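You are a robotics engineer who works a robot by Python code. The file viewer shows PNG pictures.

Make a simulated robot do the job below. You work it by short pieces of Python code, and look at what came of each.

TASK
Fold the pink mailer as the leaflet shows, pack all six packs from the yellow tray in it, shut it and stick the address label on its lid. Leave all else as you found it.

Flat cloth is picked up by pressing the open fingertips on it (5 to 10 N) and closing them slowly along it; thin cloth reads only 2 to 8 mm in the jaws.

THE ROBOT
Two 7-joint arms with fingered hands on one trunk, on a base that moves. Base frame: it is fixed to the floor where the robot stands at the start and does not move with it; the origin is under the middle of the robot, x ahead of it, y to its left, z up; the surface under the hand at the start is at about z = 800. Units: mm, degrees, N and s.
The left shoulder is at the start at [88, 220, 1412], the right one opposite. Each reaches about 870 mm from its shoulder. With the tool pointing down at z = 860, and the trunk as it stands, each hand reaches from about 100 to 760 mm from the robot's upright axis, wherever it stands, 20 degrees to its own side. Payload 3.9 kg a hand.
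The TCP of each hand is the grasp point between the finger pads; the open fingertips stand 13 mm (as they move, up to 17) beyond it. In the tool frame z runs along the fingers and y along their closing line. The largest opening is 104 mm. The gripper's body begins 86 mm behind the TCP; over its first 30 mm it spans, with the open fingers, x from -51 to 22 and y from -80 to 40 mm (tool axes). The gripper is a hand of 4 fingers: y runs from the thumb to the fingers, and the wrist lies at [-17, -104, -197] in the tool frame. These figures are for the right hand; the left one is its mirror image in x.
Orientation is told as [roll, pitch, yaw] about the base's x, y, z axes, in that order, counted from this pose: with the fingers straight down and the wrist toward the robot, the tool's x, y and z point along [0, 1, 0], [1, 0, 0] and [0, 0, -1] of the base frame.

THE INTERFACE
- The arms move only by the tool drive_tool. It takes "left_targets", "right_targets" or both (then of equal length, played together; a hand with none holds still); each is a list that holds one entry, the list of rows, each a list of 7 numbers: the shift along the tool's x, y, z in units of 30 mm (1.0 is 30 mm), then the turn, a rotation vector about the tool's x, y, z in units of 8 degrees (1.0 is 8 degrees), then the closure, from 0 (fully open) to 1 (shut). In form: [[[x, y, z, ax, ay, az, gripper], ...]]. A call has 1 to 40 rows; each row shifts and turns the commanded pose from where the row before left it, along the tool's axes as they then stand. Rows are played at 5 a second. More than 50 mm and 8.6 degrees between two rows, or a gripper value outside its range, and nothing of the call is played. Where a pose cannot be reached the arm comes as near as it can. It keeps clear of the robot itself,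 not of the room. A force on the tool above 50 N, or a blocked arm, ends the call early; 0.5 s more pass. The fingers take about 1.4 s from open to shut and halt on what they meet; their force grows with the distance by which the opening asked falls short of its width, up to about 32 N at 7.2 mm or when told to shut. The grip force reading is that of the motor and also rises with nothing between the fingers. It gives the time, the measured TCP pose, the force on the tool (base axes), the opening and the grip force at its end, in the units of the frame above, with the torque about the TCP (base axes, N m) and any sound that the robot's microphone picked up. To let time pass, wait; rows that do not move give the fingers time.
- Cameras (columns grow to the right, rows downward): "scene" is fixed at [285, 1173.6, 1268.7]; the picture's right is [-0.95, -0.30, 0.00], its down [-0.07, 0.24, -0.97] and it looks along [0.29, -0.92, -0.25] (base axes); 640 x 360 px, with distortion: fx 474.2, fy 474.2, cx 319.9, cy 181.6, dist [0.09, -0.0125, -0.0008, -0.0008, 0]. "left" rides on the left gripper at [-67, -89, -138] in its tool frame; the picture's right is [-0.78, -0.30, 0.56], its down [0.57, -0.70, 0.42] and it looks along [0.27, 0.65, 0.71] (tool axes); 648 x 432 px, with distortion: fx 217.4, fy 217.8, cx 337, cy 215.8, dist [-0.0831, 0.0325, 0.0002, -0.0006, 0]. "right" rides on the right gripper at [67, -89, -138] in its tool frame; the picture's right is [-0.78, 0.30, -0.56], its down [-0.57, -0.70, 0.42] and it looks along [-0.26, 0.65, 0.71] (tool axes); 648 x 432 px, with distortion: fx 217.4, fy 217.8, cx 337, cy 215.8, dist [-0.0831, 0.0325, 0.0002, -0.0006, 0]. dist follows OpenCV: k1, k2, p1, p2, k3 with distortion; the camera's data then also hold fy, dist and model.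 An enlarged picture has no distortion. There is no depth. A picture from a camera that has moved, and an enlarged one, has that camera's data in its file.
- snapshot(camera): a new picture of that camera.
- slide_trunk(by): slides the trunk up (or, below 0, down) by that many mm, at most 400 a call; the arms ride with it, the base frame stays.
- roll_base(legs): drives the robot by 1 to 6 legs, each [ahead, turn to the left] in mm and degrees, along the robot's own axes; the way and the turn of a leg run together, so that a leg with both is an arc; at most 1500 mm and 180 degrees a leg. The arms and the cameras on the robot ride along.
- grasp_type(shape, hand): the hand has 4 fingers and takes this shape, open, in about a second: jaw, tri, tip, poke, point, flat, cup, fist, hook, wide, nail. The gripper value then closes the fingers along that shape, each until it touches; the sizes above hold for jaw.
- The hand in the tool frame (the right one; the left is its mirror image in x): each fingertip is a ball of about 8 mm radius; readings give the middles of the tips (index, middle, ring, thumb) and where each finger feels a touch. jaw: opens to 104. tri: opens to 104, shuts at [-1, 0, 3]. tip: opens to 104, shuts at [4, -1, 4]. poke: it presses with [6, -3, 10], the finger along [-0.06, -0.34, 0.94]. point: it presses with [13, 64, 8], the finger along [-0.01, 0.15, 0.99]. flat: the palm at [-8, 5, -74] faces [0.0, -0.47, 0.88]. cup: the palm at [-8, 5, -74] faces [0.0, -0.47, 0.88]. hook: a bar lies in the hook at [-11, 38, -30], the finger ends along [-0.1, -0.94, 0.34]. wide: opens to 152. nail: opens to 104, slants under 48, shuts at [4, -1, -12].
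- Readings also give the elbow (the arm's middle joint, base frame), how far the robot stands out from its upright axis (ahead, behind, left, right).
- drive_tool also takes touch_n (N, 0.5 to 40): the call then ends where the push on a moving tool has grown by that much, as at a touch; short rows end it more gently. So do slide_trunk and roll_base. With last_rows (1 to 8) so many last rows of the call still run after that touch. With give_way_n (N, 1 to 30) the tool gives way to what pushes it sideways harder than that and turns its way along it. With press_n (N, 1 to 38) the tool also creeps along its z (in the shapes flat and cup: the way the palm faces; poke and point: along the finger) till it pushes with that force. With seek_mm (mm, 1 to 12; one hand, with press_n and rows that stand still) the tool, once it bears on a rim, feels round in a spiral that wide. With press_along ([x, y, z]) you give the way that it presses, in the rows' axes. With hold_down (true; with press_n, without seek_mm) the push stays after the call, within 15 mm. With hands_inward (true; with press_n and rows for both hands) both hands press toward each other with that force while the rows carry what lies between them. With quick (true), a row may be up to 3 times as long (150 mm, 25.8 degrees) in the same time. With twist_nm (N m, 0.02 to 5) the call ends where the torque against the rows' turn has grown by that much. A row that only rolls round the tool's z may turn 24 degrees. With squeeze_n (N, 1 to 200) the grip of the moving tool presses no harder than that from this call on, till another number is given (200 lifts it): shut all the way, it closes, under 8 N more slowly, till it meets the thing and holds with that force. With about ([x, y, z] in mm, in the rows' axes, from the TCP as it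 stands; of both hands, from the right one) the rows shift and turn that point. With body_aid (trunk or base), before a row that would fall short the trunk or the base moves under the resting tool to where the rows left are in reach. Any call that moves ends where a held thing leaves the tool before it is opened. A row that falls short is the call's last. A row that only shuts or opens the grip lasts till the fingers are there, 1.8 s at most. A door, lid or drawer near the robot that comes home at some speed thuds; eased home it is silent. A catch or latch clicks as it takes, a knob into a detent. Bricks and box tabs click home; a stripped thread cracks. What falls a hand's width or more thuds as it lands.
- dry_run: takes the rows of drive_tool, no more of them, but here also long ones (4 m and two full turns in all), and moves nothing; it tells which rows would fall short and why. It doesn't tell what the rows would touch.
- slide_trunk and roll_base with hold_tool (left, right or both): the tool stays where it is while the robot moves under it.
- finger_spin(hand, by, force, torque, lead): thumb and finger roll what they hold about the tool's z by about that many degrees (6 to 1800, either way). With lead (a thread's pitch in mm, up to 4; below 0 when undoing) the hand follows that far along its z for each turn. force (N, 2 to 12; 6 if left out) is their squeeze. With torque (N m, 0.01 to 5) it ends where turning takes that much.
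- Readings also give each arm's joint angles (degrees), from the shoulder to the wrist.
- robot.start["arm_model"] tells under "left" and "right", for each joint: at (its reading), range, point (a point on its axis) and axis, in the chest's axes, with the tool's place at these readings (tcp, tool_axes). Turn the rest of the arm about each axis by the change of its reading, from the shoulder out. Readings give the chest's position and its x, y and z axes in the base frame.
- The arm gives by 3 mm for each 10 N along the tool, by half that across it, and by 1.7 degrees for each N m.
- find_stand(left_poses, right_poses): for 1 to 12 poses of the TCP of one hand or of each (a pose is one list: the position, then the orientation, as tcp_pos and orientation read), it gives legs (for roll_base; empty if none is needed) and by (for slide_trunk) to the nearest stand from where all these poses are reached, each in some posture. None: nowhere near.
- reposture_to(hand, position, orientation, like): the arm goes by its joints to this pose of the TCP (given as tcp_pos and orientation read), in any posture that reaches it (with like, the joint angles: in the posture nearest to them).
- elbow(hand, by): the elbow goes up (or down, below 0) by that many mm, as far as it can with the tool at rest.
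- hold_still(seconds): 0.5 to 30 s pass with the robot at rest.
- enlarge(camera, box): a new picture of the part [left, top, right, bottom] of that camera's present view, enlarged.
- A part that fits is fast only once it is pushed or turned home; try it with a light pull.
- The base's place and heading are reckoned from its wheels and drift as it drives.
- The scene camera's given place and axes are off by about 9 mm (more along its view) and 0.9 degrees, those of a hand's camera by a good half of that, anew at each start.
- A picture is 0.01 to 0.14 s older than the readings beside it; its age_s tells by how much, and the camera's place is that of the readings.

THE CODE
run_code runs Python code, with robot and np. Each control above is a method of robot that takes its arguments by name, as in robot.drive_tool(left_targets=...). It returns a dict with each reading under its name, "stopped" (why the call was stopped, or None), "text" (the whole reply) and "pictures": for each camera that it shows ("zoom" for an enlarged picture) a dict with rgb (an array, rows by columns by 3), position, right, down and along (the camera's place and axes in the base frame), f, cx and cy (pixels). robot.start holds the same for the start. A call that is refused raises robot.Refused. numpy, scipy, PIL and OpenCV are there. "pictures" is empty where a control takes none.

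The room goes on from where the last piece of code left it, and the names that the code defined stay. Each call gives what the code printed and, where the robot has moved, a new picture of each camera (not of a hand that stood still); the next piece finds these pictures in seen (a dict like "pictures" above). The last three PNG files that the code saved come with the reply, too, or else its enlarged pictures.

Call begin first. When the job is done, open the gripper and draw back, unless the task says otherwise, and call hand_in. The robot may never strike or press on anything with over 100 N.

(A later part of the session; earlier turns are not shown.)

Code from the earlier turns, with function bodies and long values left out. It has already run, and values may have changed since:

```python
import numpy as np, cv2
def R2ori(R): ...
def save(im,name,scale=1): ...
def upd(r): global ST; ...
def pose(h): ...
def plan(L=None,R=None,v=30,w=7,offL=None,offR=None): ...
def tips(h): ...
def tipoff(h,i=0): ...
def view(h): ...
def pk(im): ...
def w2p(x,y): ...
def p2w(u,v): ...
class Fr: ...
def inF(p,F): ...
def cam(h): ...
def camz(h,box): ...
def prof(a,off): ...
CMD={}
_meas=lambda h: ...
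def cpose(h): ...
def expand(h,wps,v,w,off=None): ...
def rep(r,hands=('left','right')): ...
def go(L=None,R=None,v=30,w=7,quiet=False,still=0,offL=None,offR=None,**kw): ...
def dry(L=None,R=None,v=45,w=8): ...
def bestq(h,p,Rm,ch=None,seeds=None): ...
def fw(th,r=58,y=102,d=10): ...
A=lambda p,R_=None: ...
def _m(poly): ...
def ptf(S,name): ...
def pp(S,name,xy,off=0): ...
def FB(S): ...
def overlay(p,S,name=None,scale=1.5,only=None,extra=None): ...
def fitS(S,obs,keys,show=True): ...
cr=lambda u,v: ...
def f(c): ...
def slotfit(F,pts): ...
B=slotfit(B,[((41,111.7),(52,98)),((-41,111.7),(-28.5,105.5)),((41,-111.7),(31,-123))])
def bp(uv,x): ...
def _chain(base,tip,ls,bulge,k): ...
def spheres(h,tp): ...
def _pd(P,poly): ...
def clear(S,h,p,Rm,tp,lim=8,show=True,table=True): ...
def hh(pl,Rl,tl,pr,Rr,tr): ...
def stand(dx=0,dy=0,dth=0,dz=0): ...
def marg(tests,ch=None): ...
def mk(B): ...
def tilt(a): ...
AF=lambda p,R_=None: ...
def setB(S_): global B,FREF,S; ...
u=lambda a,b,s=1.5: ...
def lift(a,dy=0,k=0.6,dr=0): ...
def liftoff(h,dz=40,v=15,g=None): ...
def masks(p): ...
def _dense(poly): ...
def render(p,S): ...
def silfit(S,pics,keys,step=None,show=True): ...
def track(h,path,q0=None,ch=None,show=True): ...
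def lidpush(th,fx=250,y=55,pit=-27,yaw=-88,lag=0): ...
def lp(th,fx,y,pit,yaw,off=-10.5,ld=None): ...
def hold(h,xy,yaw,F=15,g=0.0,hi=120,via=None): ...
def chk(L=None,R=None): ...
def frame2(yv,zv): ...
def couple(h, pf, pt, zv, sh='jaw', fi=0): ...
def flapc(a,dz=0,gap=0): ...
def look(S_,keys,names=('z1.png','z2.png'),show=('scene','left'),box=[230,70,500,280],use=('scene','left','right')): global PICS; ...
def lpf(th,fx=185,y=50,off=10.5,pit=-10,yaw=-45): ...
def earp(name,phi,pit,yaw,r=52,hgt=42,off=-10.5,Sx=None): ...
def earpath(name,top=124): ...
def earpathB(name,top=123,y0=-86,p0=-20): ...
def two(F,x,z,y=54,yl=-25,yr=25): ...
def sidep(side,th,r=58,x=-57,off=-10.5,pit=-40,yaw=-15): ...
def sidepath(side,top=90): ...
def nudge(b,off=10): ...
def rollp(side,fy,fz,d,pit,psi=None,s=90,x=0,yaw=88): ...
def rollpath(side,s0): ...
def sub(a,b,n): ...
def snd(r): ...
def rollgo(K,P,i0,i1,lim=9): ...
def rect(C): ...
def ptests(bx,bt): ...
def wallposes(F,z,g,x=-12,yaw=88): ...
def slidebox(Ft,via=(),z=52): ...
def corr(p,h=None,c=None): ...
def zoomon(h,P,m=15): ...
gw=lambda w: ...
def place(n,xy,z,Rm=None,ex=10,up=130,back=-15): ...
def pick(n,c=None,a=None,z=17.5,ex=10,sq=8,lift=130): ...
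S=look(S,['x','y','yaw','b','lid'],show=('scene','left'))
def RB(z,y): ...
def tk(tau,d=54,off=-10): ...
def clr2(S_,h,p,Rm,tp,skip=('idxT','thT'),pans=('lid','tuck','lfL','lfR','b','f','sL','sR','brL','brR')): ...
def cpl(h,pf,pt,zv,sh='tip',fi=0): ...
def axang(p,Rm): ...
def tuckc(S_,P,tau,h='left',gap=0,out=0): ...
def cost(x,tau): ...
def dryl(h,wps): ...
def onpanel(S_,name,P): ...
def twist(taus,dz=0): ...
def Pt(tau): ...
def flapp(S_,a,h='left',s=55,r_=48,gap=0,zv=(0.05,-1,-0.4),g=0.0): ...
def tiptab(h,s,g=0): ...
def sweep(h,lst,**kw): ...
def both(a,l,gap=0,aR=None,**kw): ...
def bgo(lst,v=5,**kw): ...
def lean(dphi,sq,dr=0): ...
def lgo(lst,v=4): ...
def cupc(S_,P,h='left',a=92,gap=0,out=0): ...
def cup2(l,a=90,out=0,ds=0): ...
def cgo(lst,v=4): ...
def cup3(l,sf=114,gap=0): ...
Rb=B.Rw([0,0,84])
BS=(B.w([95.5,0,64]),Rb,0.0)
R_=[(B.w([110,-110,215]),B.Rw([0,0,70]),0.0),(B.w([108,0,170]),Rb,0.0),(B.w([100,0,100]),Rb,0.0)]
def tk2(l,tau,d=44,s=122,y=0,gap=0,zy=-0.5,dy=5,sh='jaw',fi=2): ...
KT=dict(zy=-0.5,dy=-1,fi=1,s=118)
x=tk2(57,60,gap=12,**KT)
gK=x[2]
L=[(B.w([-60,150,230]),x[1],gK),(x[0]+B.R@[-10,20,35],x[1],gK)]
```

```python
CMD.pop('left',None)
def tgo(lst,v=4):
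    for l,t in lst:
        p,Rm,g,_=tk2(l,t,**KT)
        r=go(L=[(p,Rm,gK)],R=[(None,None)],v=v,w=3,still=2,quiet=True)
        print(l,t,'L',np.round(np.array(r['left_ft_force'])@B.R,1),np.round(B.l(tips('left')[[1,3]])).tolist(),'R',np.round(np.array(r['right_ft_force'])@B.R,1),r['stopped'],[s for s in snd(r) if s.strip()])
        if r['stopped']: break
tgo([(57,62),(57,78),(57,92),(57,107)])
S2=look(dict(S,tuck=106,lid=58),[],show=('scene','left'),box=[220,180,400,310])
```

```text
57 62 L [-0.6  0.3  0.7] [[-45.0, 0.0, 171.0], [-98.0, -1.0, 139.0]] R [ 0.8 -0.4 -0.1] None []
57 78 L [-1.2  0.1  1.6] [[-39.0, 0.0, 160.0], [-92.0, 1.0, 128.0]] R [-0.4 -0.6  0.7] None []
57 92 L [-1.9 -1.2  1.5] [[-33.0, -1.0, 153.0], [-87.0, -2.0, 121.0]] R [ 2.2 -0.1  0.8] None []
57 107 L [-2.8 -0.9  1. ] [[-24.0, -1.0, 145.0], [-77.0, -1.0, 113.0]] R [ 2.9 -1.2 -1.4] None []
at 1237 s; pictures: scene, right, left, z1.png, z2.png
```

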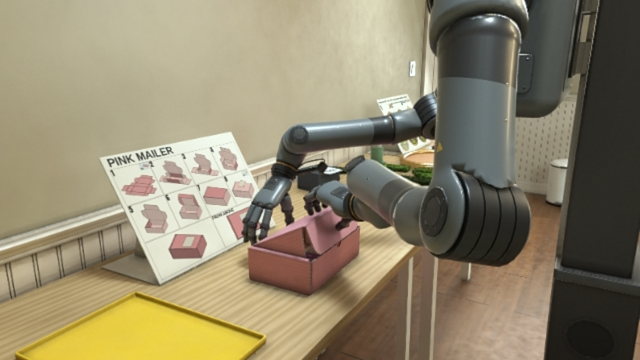

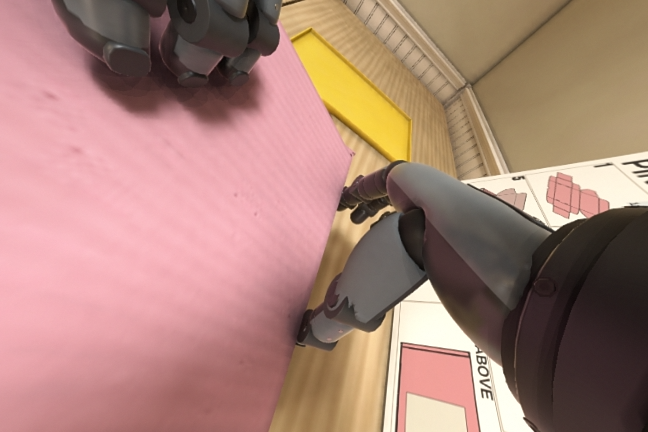

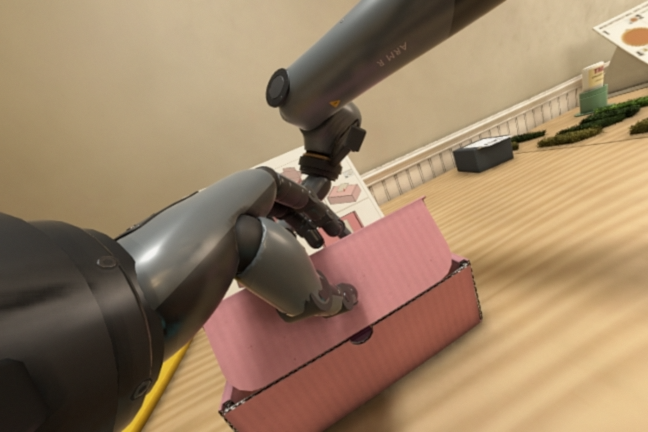

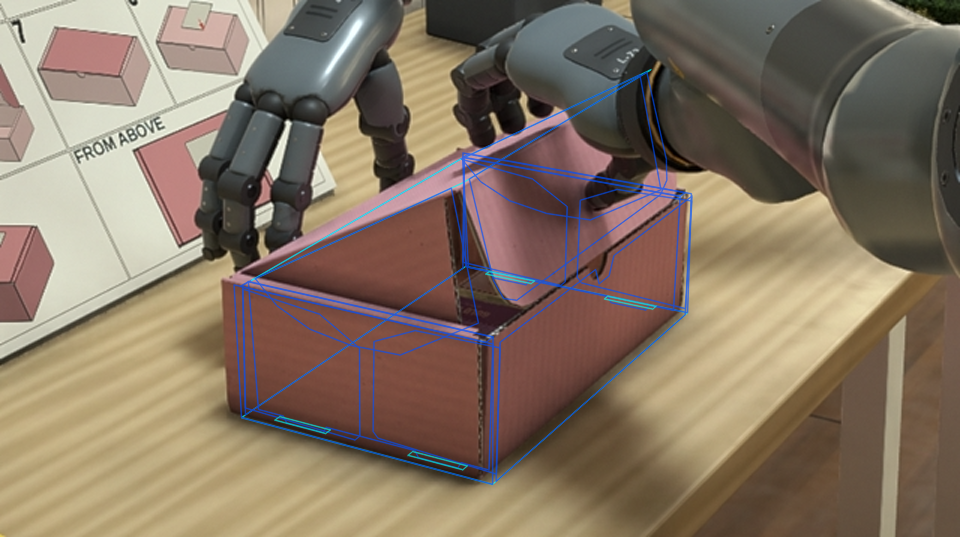

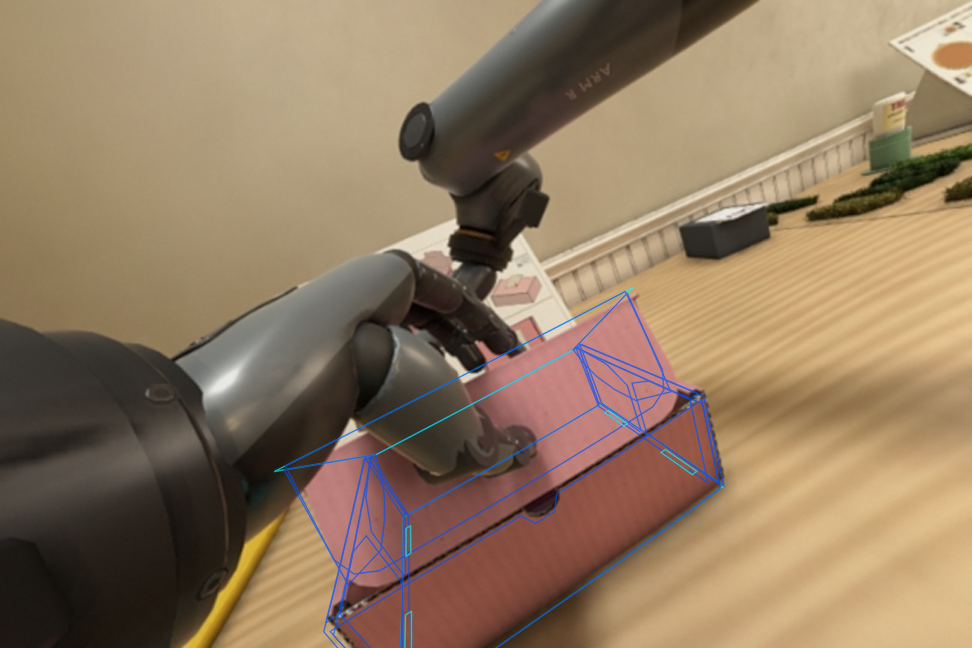

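```python
ZS=camz('scene',[285,215,365,275]); save(ZS,'a1.png',1.5)
ZL=camz('left',[205,340,335,431]); save(ZL,'a2.png',1.5)
ZL2=camz('left',[390,190,500,300]); save(ZL2,'a3.png',1.5)
```

```text
at 1240 s; pictures: a1.png, a2.png, a3.png
```

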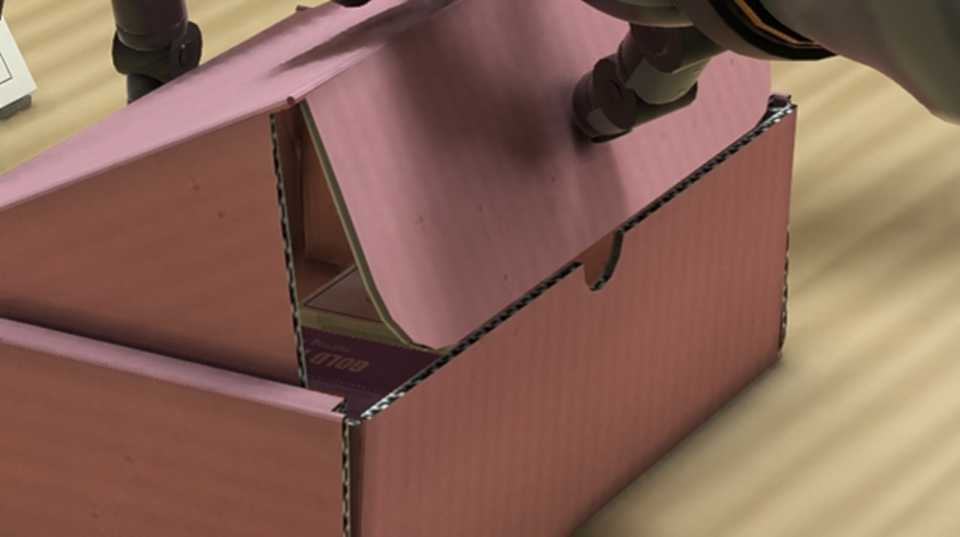

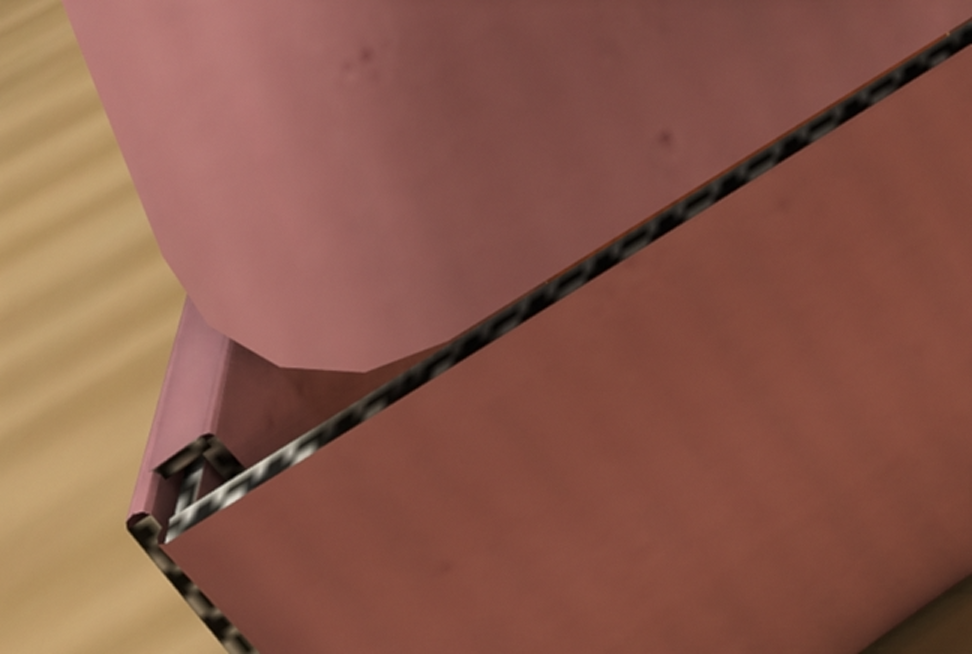

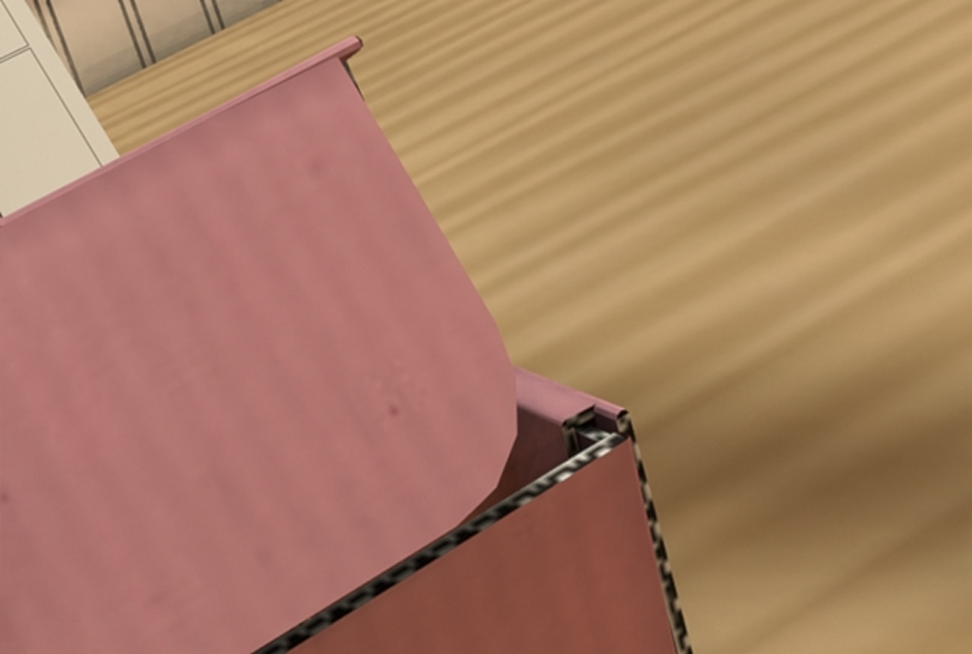

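```python
o=B.w([5,0,0]); setB(dict(S,x=o[0],y=o[1],lid=61,tuck=104))
for l,t in [(60,109),(64,109),(69,107)]: print(np.round(B.l(tk2(l,t,**KT)[0]),1),np.round(pp(dict(S,lid=l,tuck=t),'tuck',(368,0),-1.5),1))
print(np.round(B.l(pose('left')[0]),1))
tgo([(59,109),(64,110),(69,108)],v=3)
ZS=camz('scene',[260,200,380,290]); save(ZS,'a1.png',1.5)
```

```text
[-52.2  -4.  126.4] [-70.4   0.   80.3]
[-55.4  -4.  117.5] [-70.4   0.   70.2]
[-60.1  -4.  106.4] [-71.8   0.   57.8]
[-58.3  -4.7 133.8]
59 109 L [-2.5  1.   0.9] [[-24.0, 0.0, 142.0], [-76.0, 1.0, 109.0]] R [ 2.3 -0.7  0. ] None []
64 110 L [-2.8 -0.9  1.3] [[-30.0, -1.0, 132.0], [-78.0, -1.0, 95.0]] R [ 2.4 -0.4 -0.3] None []
69 108 L [-1.7 -0.4  0.9] [[-34.0, -1.0, 123.0], [-79.0, -1.0, 82.0]] R [2.1 0.  0.6] None []
at 1247 s; pictures: scene, left, a1.png
```

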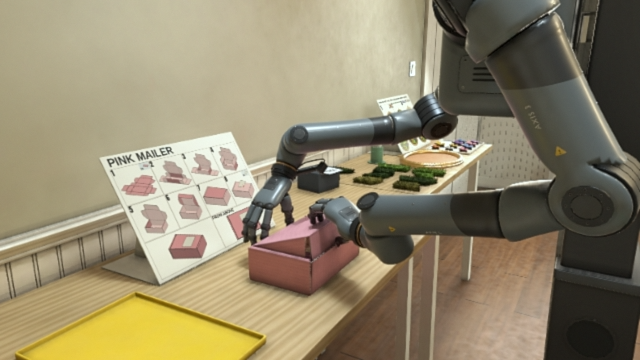

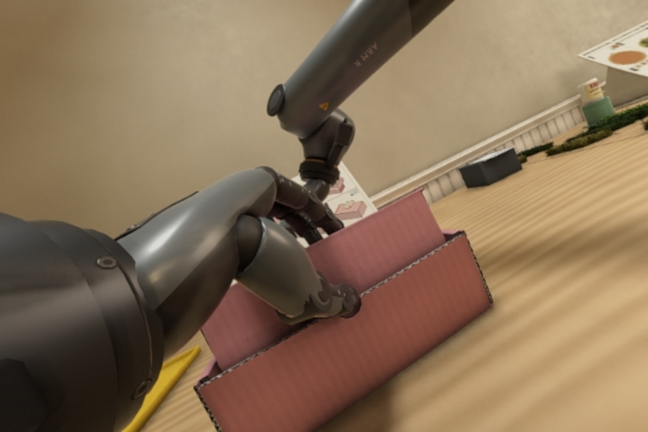

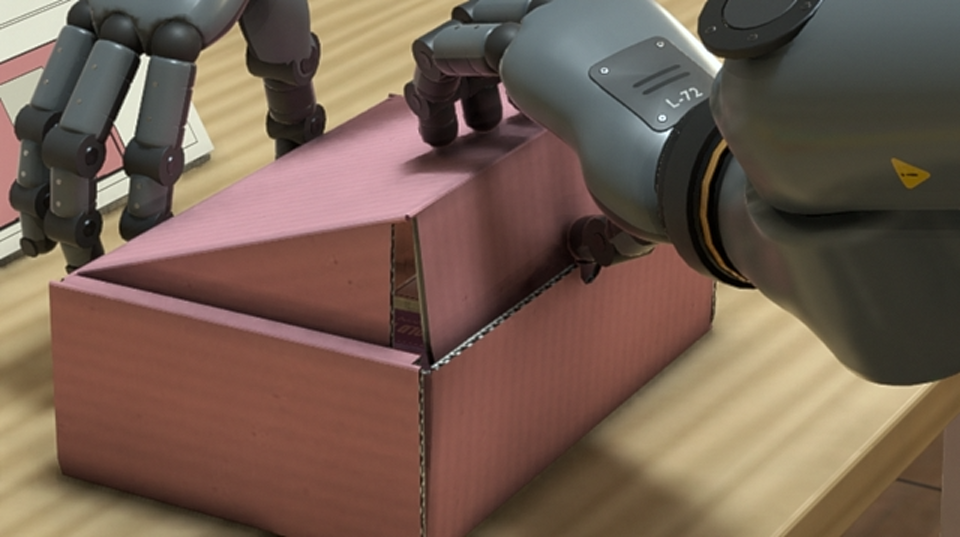

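```python
CMD.clear()
p,Rm=pose('left')
L=[(p+B.R@[-8,4,12],None),(p+B.R@[-10,40,50],None),(B.w([-40,190,190]),B.Rw([0,-10,-45]))]
chk(L=L); r=go(L=L[:2],v=10,still=1,quiet=True); r=go(L=L[2:],v=22,w=8,still=1)
p,Rm=pose('right'); Rc=B.Rw([0,0,60])
R_=[(p+B.R@[6,0,5],None),(p+B.R@[10,0,100],None),(B.w([20,-10,185]),Rc,1.0),(B.w([-42,-4,160]),Rc,1.0)]
chk(R=R_+[(B.w([-48,-4,85]),None)]); r=go(R=R_,v=18,w=8,still=2)
S2=look(dict(S,lid=68,tuck=100),['x','y','yaw','lid'],show=('scene','left'),box=[220,180,400,310])
```

```text
t=1254.3
 L p [-40.2, 191.1, 190.8] o [0.4, -10.1, -44.8] F [-1.2, -0.6, 0.6] w 44.3 ff 0.0 idx [-26, 164, 192] th [-62, 212, 182] q [101, 82, -137, 135, 165, 20, -75]
t=1258.4
 R p [-42.8, -5.2, 158.7] o [0.0, -0.4, 60.2] F [0.1, 0.4, 0.0] w 31.0 ff 0.0 idx [-40, 18, 155] th [-57, -28, 155] q [5, 32, -44, 125, 30, -67, -5]
{'x': 617.4, 'y': 213.9, 'yaw': -12.3, 'lid': 67.1}
at 1259 s; pictures: scene, right, left, z1.png, z2.png
```

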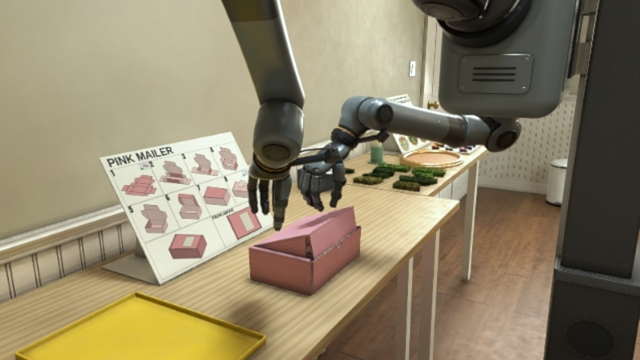

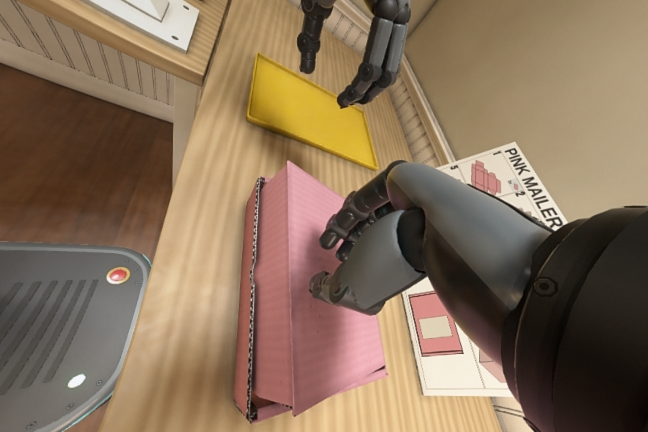

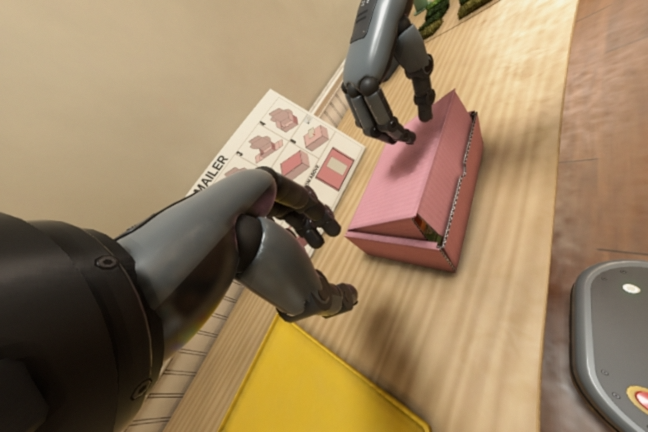

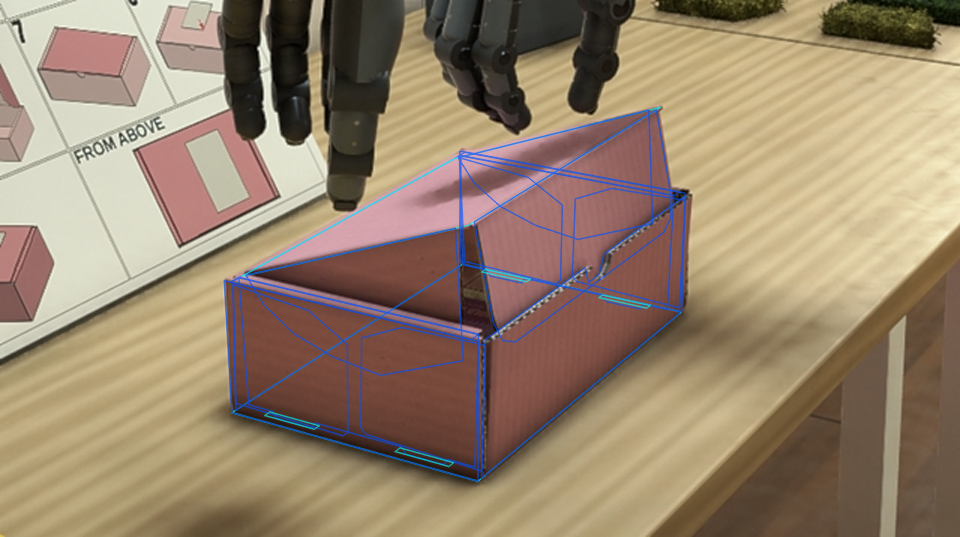

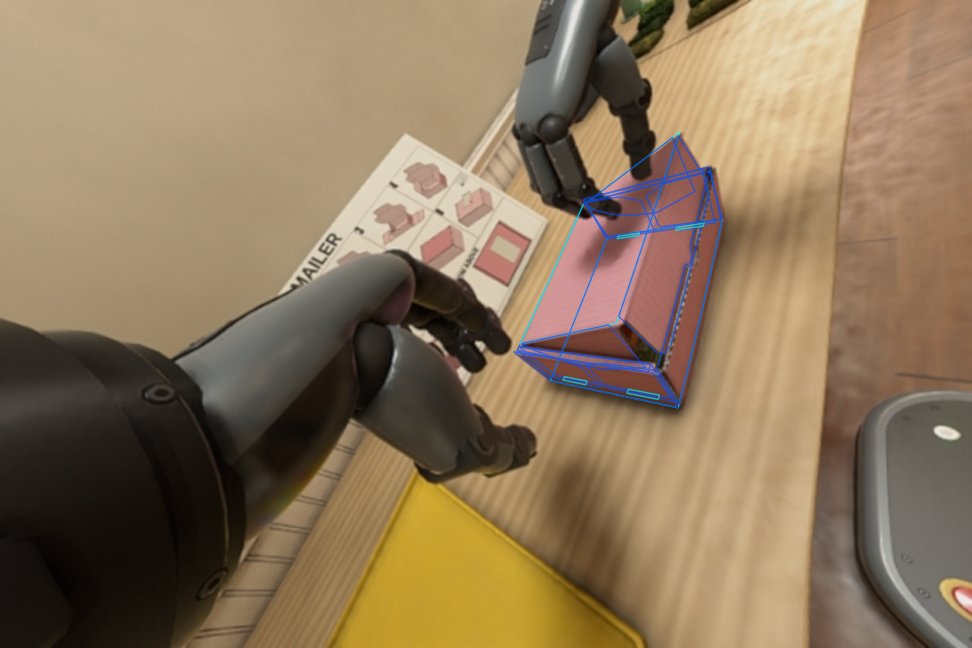

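```python
setB(S2); CMD.clear()
r=go(R=[(None,None,1.0)],still=3)
for z,x_ in ((140,-42),(122,-45),(108,-47),(97,-48),(90,-48)):
    r=go(R=[(B.w([x_,-3,z]),Rc,1.0)],v=4,still=2,quiet=True)
    F=np.array(r['right_ft_force'])@B.R; print(z,np.round(F,1),np.round(B.l(tips('right'))[:,2],1),[s for s in snd(r) if s.strip()])
    if r['stopped'] or F[2]>10: break
S2=look(dict(S,lid=88,tuck=92),[],show=('scene','left'),box=[220,180,400,310])
```

```text
t=1260.1
 R p [-43.0, -5.6, 158.6] o [-0.1, -0.4, 61.3] F [-0.9, -0.5, -0.5] w 0.0 ff 31.9 idx [-48, 1, 155] th [-42, -8, 158] q [5, 32, -44, 125, 30, -67, -5]
140 [-0.   0.2 -0.2] [136.4 137.6 140.1 139.3] []
122 [-0.1 -0.5  2.8] [119.1 120.3 122.9 121.9] []
108 [-0.9  0.5  1.2] [105.  106.2 108.7 107.8] []
97 [ 0.1 -0.5  2.4] [92.6 93.8 96.3 95.4] []
90 [-0.2 -0.5  2.3] [85.4 86.6 89.1 88.2] []
at 1267 s; pictures: scene, right, z1.png, z2.png
```

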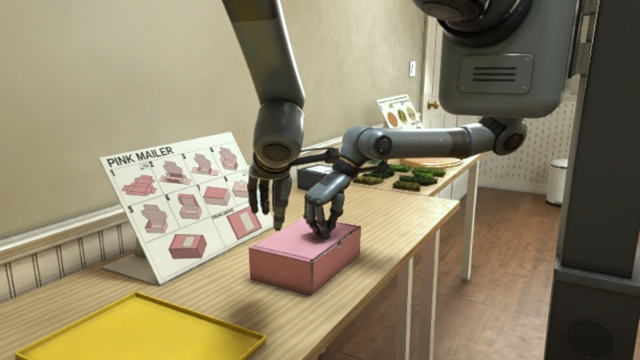

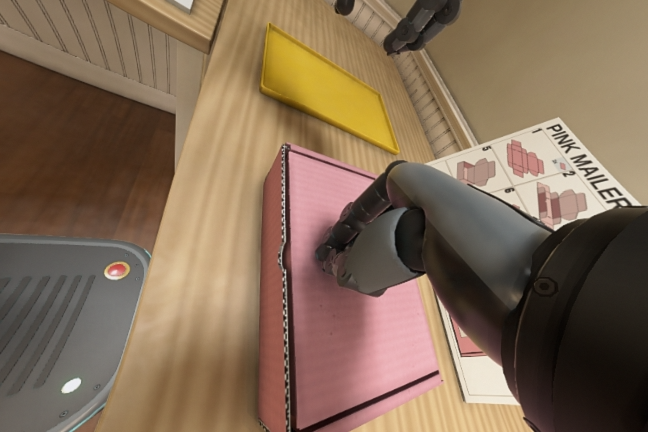

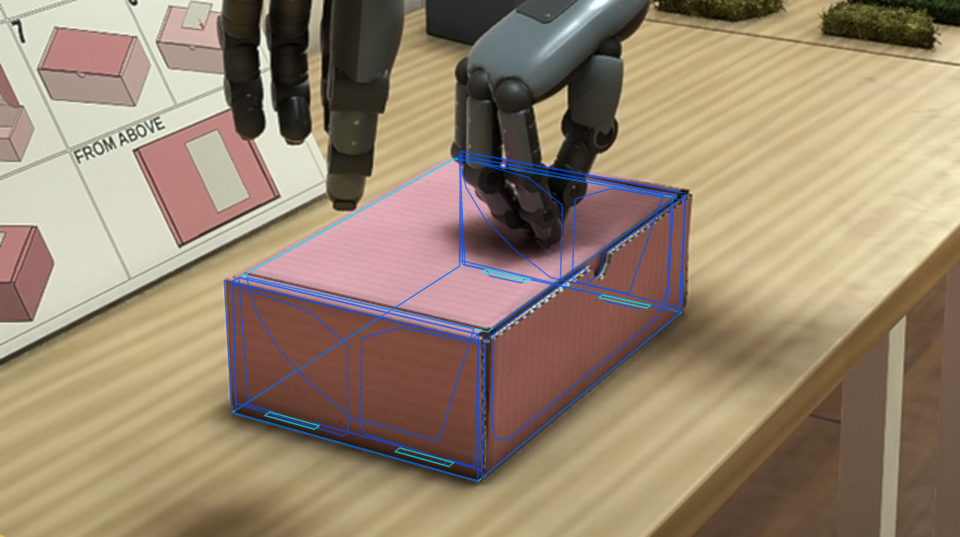

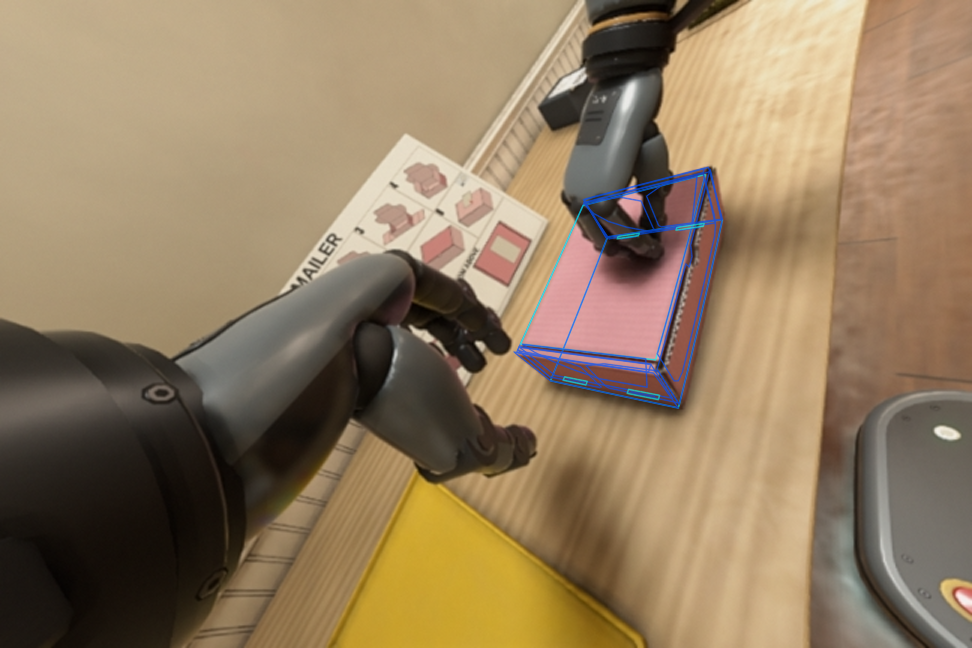

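```python
for z in (87.5,85.5,83.5,81.5):
    r=go(R=[(B.w([-48,-3,z]),Rc,1.0)],v=1,still=3,quiet=True)
    F=np.array(r['right_ft_force'])@B.R; print(z,np.round(F,1),np.round(B.l(tips('right'))[:,2],1),[s for s in snd(r) if s.strip()])
    if r['stopped'] or F[2]>7: break
r=upd(robot.hold_still(seconds=3)); print(r['right_ft_force'])
ZS=camz('scene',[240,205,380,305]); save(ZS,'a1.png',1.5)
r=go(R=[(B.w([-48,-3,100]),Rc,1.0)],v=3,quiet=True); r=go(R=[(B.w([-40,-40,170]),Rc,1.0)],v=15,still=2)
ZS=camz('scene',[240,205,380,305]); save(ZS,'a2.png',1.5)
r=upd(robot.hold_still(seconds=10))
ZS=camz('scene',[240,205,380,305]); save(ZS,'a3.png',1.5)
```

```text
87.5 [ 0.8 -0.7  1.6] [84.4 85.6 88.1 87.2] []
85.5 [-0.5 -1.2  2.6] [81.9 83.1 85.6 84.7] []
83.5 [ 0.6 -0.9  5.8] [81.7 82.9 85.5 84.5] []
81.5 [-2.6 -0.5  9.9] [81.5 82.  84.6 83.6] []
[-1.2, 0.1, 10.2]
t=1277.5
 R p [-41.1, -42.1, 172.1] o [0.0, 0.0, 60.9] F [-0.6, 0.1, -0.3] w 0.0 ff 32.1 idx [-46, -37, 169] th [-40, -44, 172] q [4, 38, -40, 129, 36, -67, -7]
  !! right off by 3.2 mm 0.2 deg [-1.1 -2.1  2.1]
at 1288 s; pictures: scene, right, a1.png, a2.png, a3.png
```

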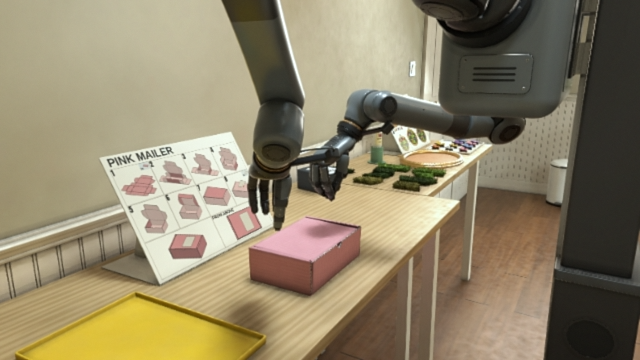

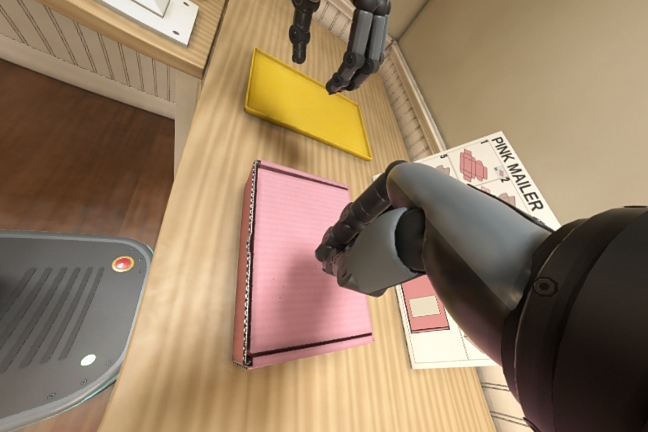

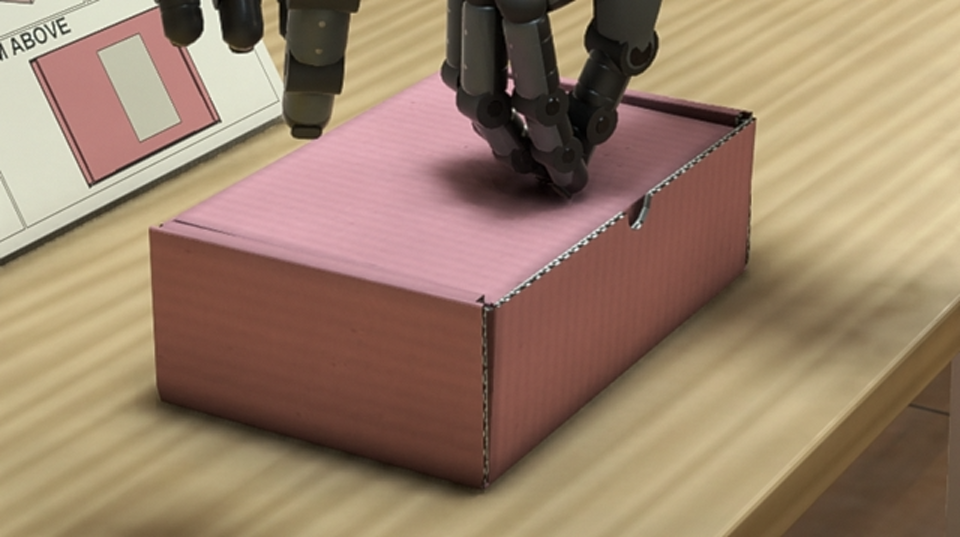

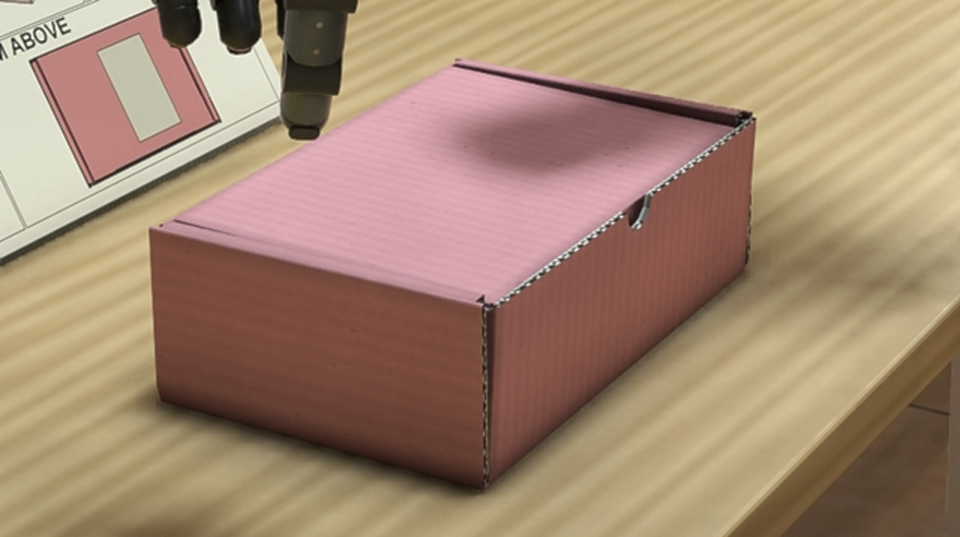

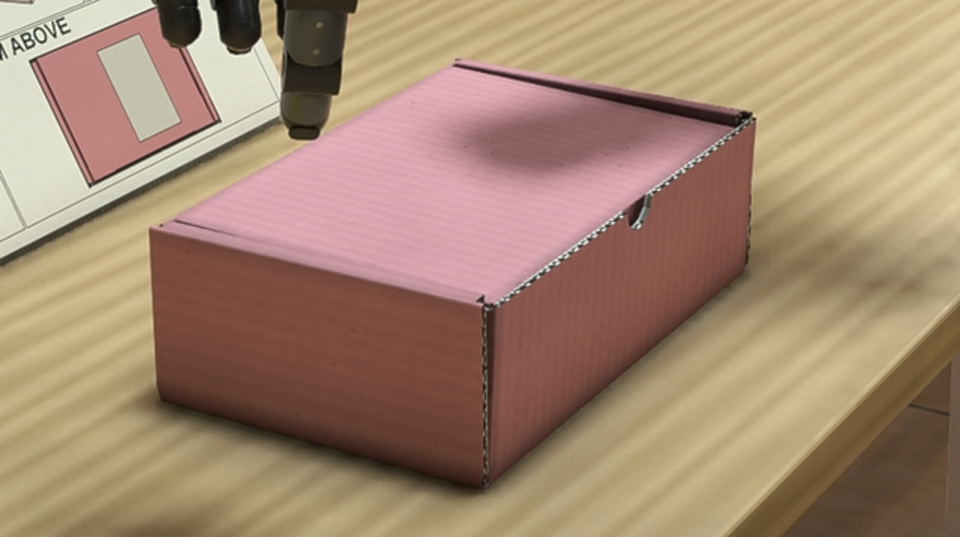

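```python
ZS=camz('scene',[205,165,275,245]); save(ZS,'a1.png',1.5)
ZD=camz('scene',[285,150,355,200]); save(ZD,'a2.png',1.5)
CMD.clear()
R_=[(B.w([40,-230,230]),B.Rw([0,0,20]),0.5)]
chk(R=R_); r=go(R=R_,v=25,w=8,still=2)
pr=cam('right'); save(pr,'a3.png',1.5)
save(camz('scene',[285,150,355,200]),'a2.png',1.5)
```

```text
t=1289.8
 R p [39.8, -230.2, 228.1] o [0.2, 0.2, 20.3] F [-0.2, -0.2, -1.1] w 51.7 ff 0.0 idx [68, -209, 224] th [7, -243, 225] q [-4, 42, -13, 129, 33, -72, 14]
at 1290 s; pictures: scene, right, a1.png, a3.png, a2.png
```

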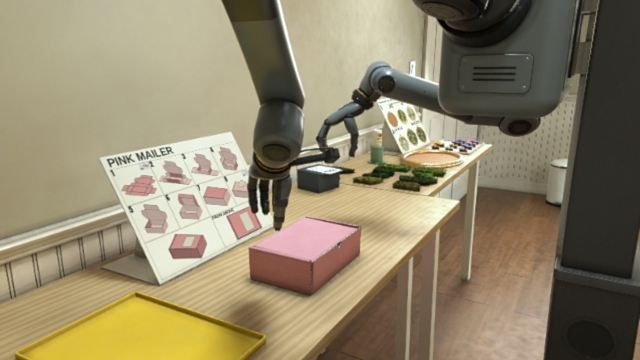

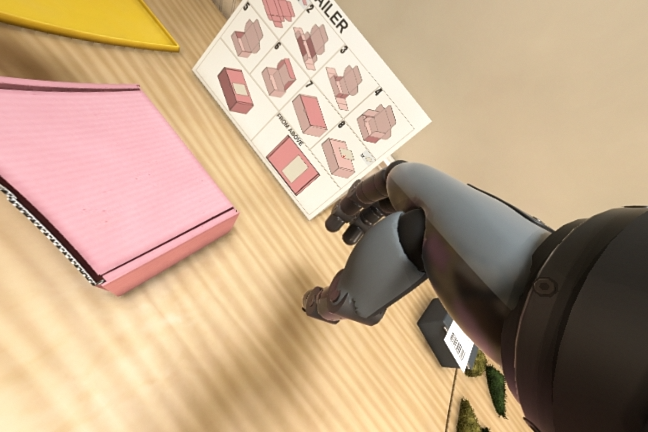

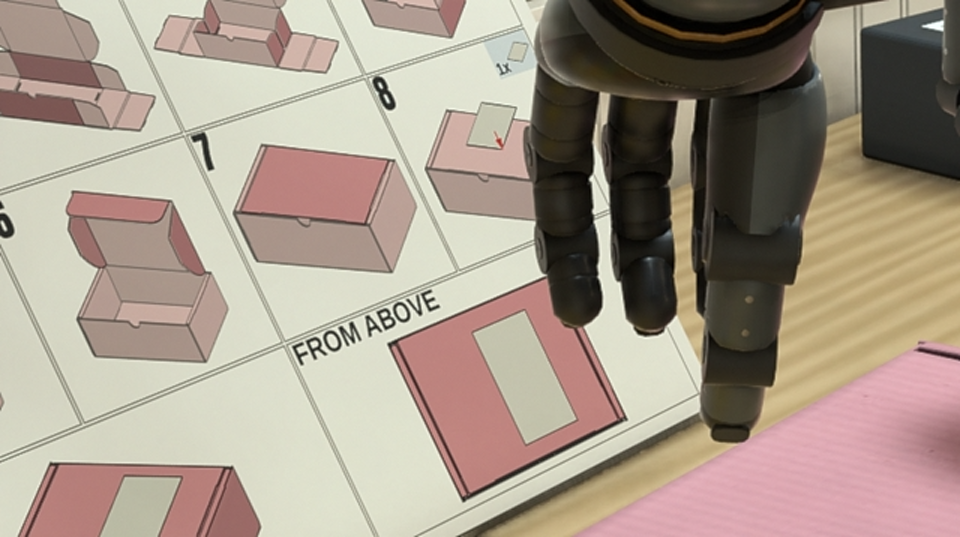

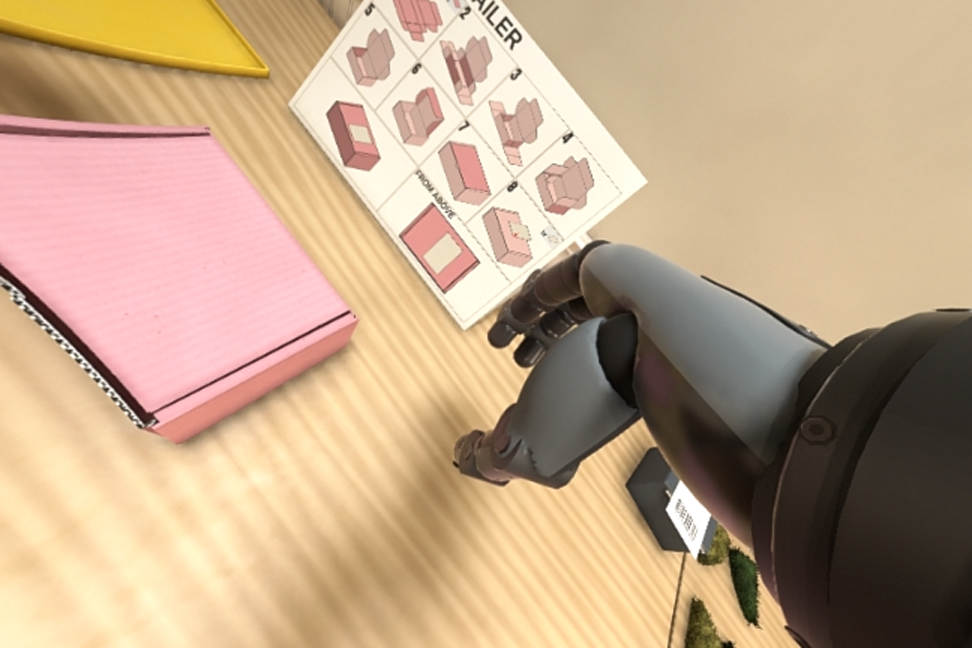

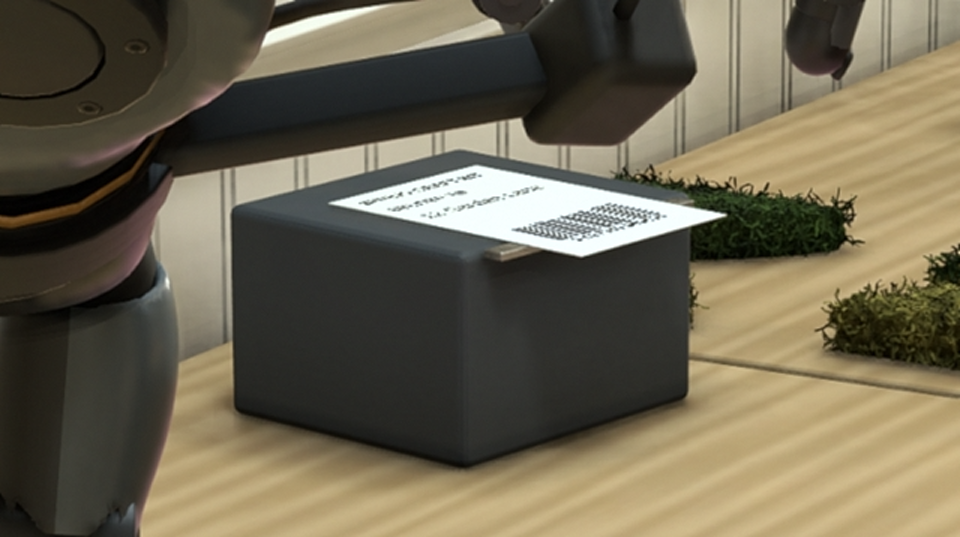

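```python
ZF=camz('right',[255,122,335,202]); save(ZF,'a1.png',1.5)
ZG=camz('right',[205,55,270,120]); save(ZG,'a2.png',1.5)
ZH=camz('right',[310,122,385,187]); save(ZH,'a3.png',1.5)
```

```text
at 1290 s; pictures: a1.png, a2.png, a3.png
```

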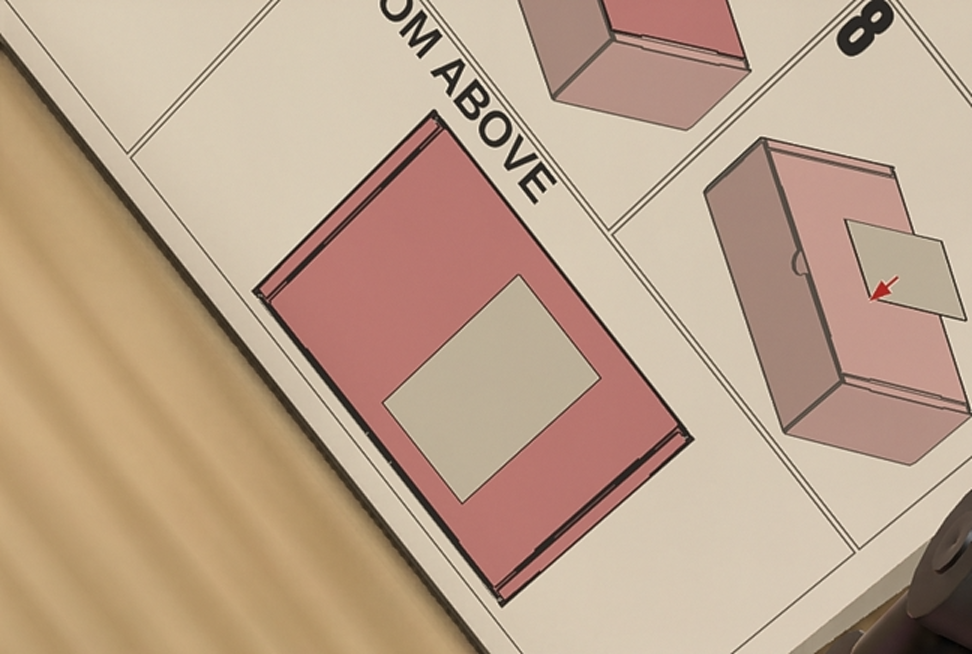

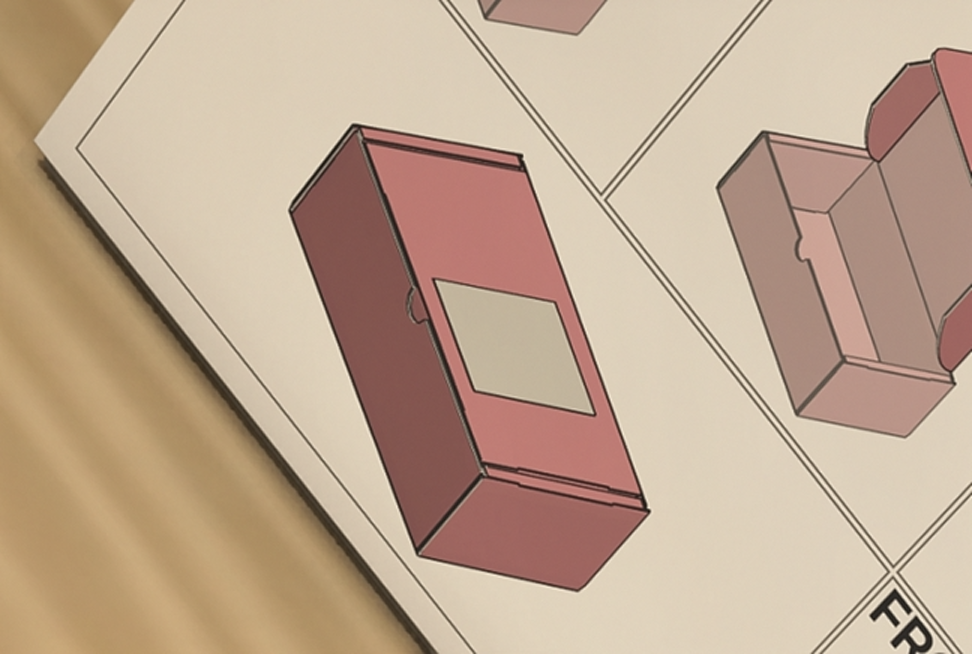

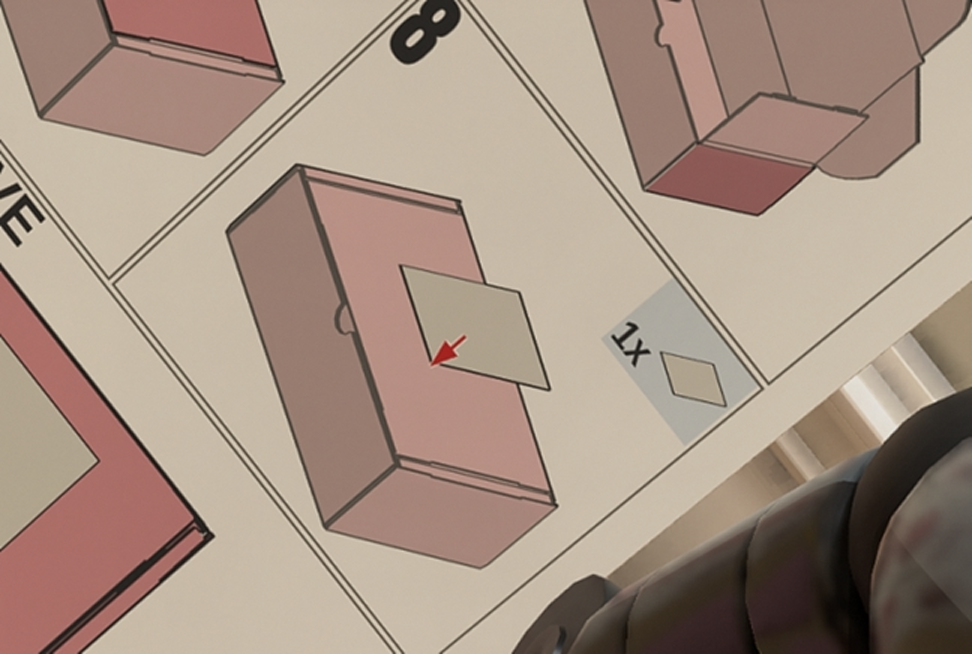

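```python
src=np.array([u(434,111),u(693,439),u(502,605),u(253,291)],np.float32).reshape(4,2)   # back-left, back-right, front-right, front-left
dst=np.array([[78,119],[78,-119],[-78,-119],[-78,119]],np.float32)
Hm=cv2.getPerspectiveTransform(src,dst)
lab=np.array([u(520,275),u(601,378),u(462,503),u(384,402)],np.float32).reshape(-1,1,2)
Lb=cv2.perspectiveTransform(lab,Hm).reshape(4,2); print(np.round(Lb,1),Lb.mean(0))
sc=3; A=np.array([[0,-sc,140*sc],[-sc,0,100*sc],[0,0,1.]])
save(cv2.warpPerspective(ZF['rgb'],A@Hm,(280*sc,200*sc),flags=cv2.INTER_CUBIC),'a1.png')
# check on the oblique picture
src=np.array([u(522,155),u(649,511),u(483,475),u(357,125)],np.float32).reshape(4,2)
H2=cv2.getPerspectiveTransform(src,dst)
lab=np.array([u(556,302),u(596,415),u(474,391),u(433,279)],np.float32).reshape(-1,1,2)
L2=cv2.perspectiveTransform(lab,H2).reshape(4,2); print(np.round(L2,1),L2.mean(0))
```

```text
[[ 57.7  17.2]
 [ 57.5 -57.9]
 [-57.5 -57.8]
 [-56.5  17.5]] [  0.3121481 -20.231205 ]
[[ 59.6  18.6]
 [ 59.2 -57.3]
 [-56.1 -58.3]
 [-56.8  17.7]] [  1.4863319 -19.839687 ]
at 1290 s; pictures: a1.png
```

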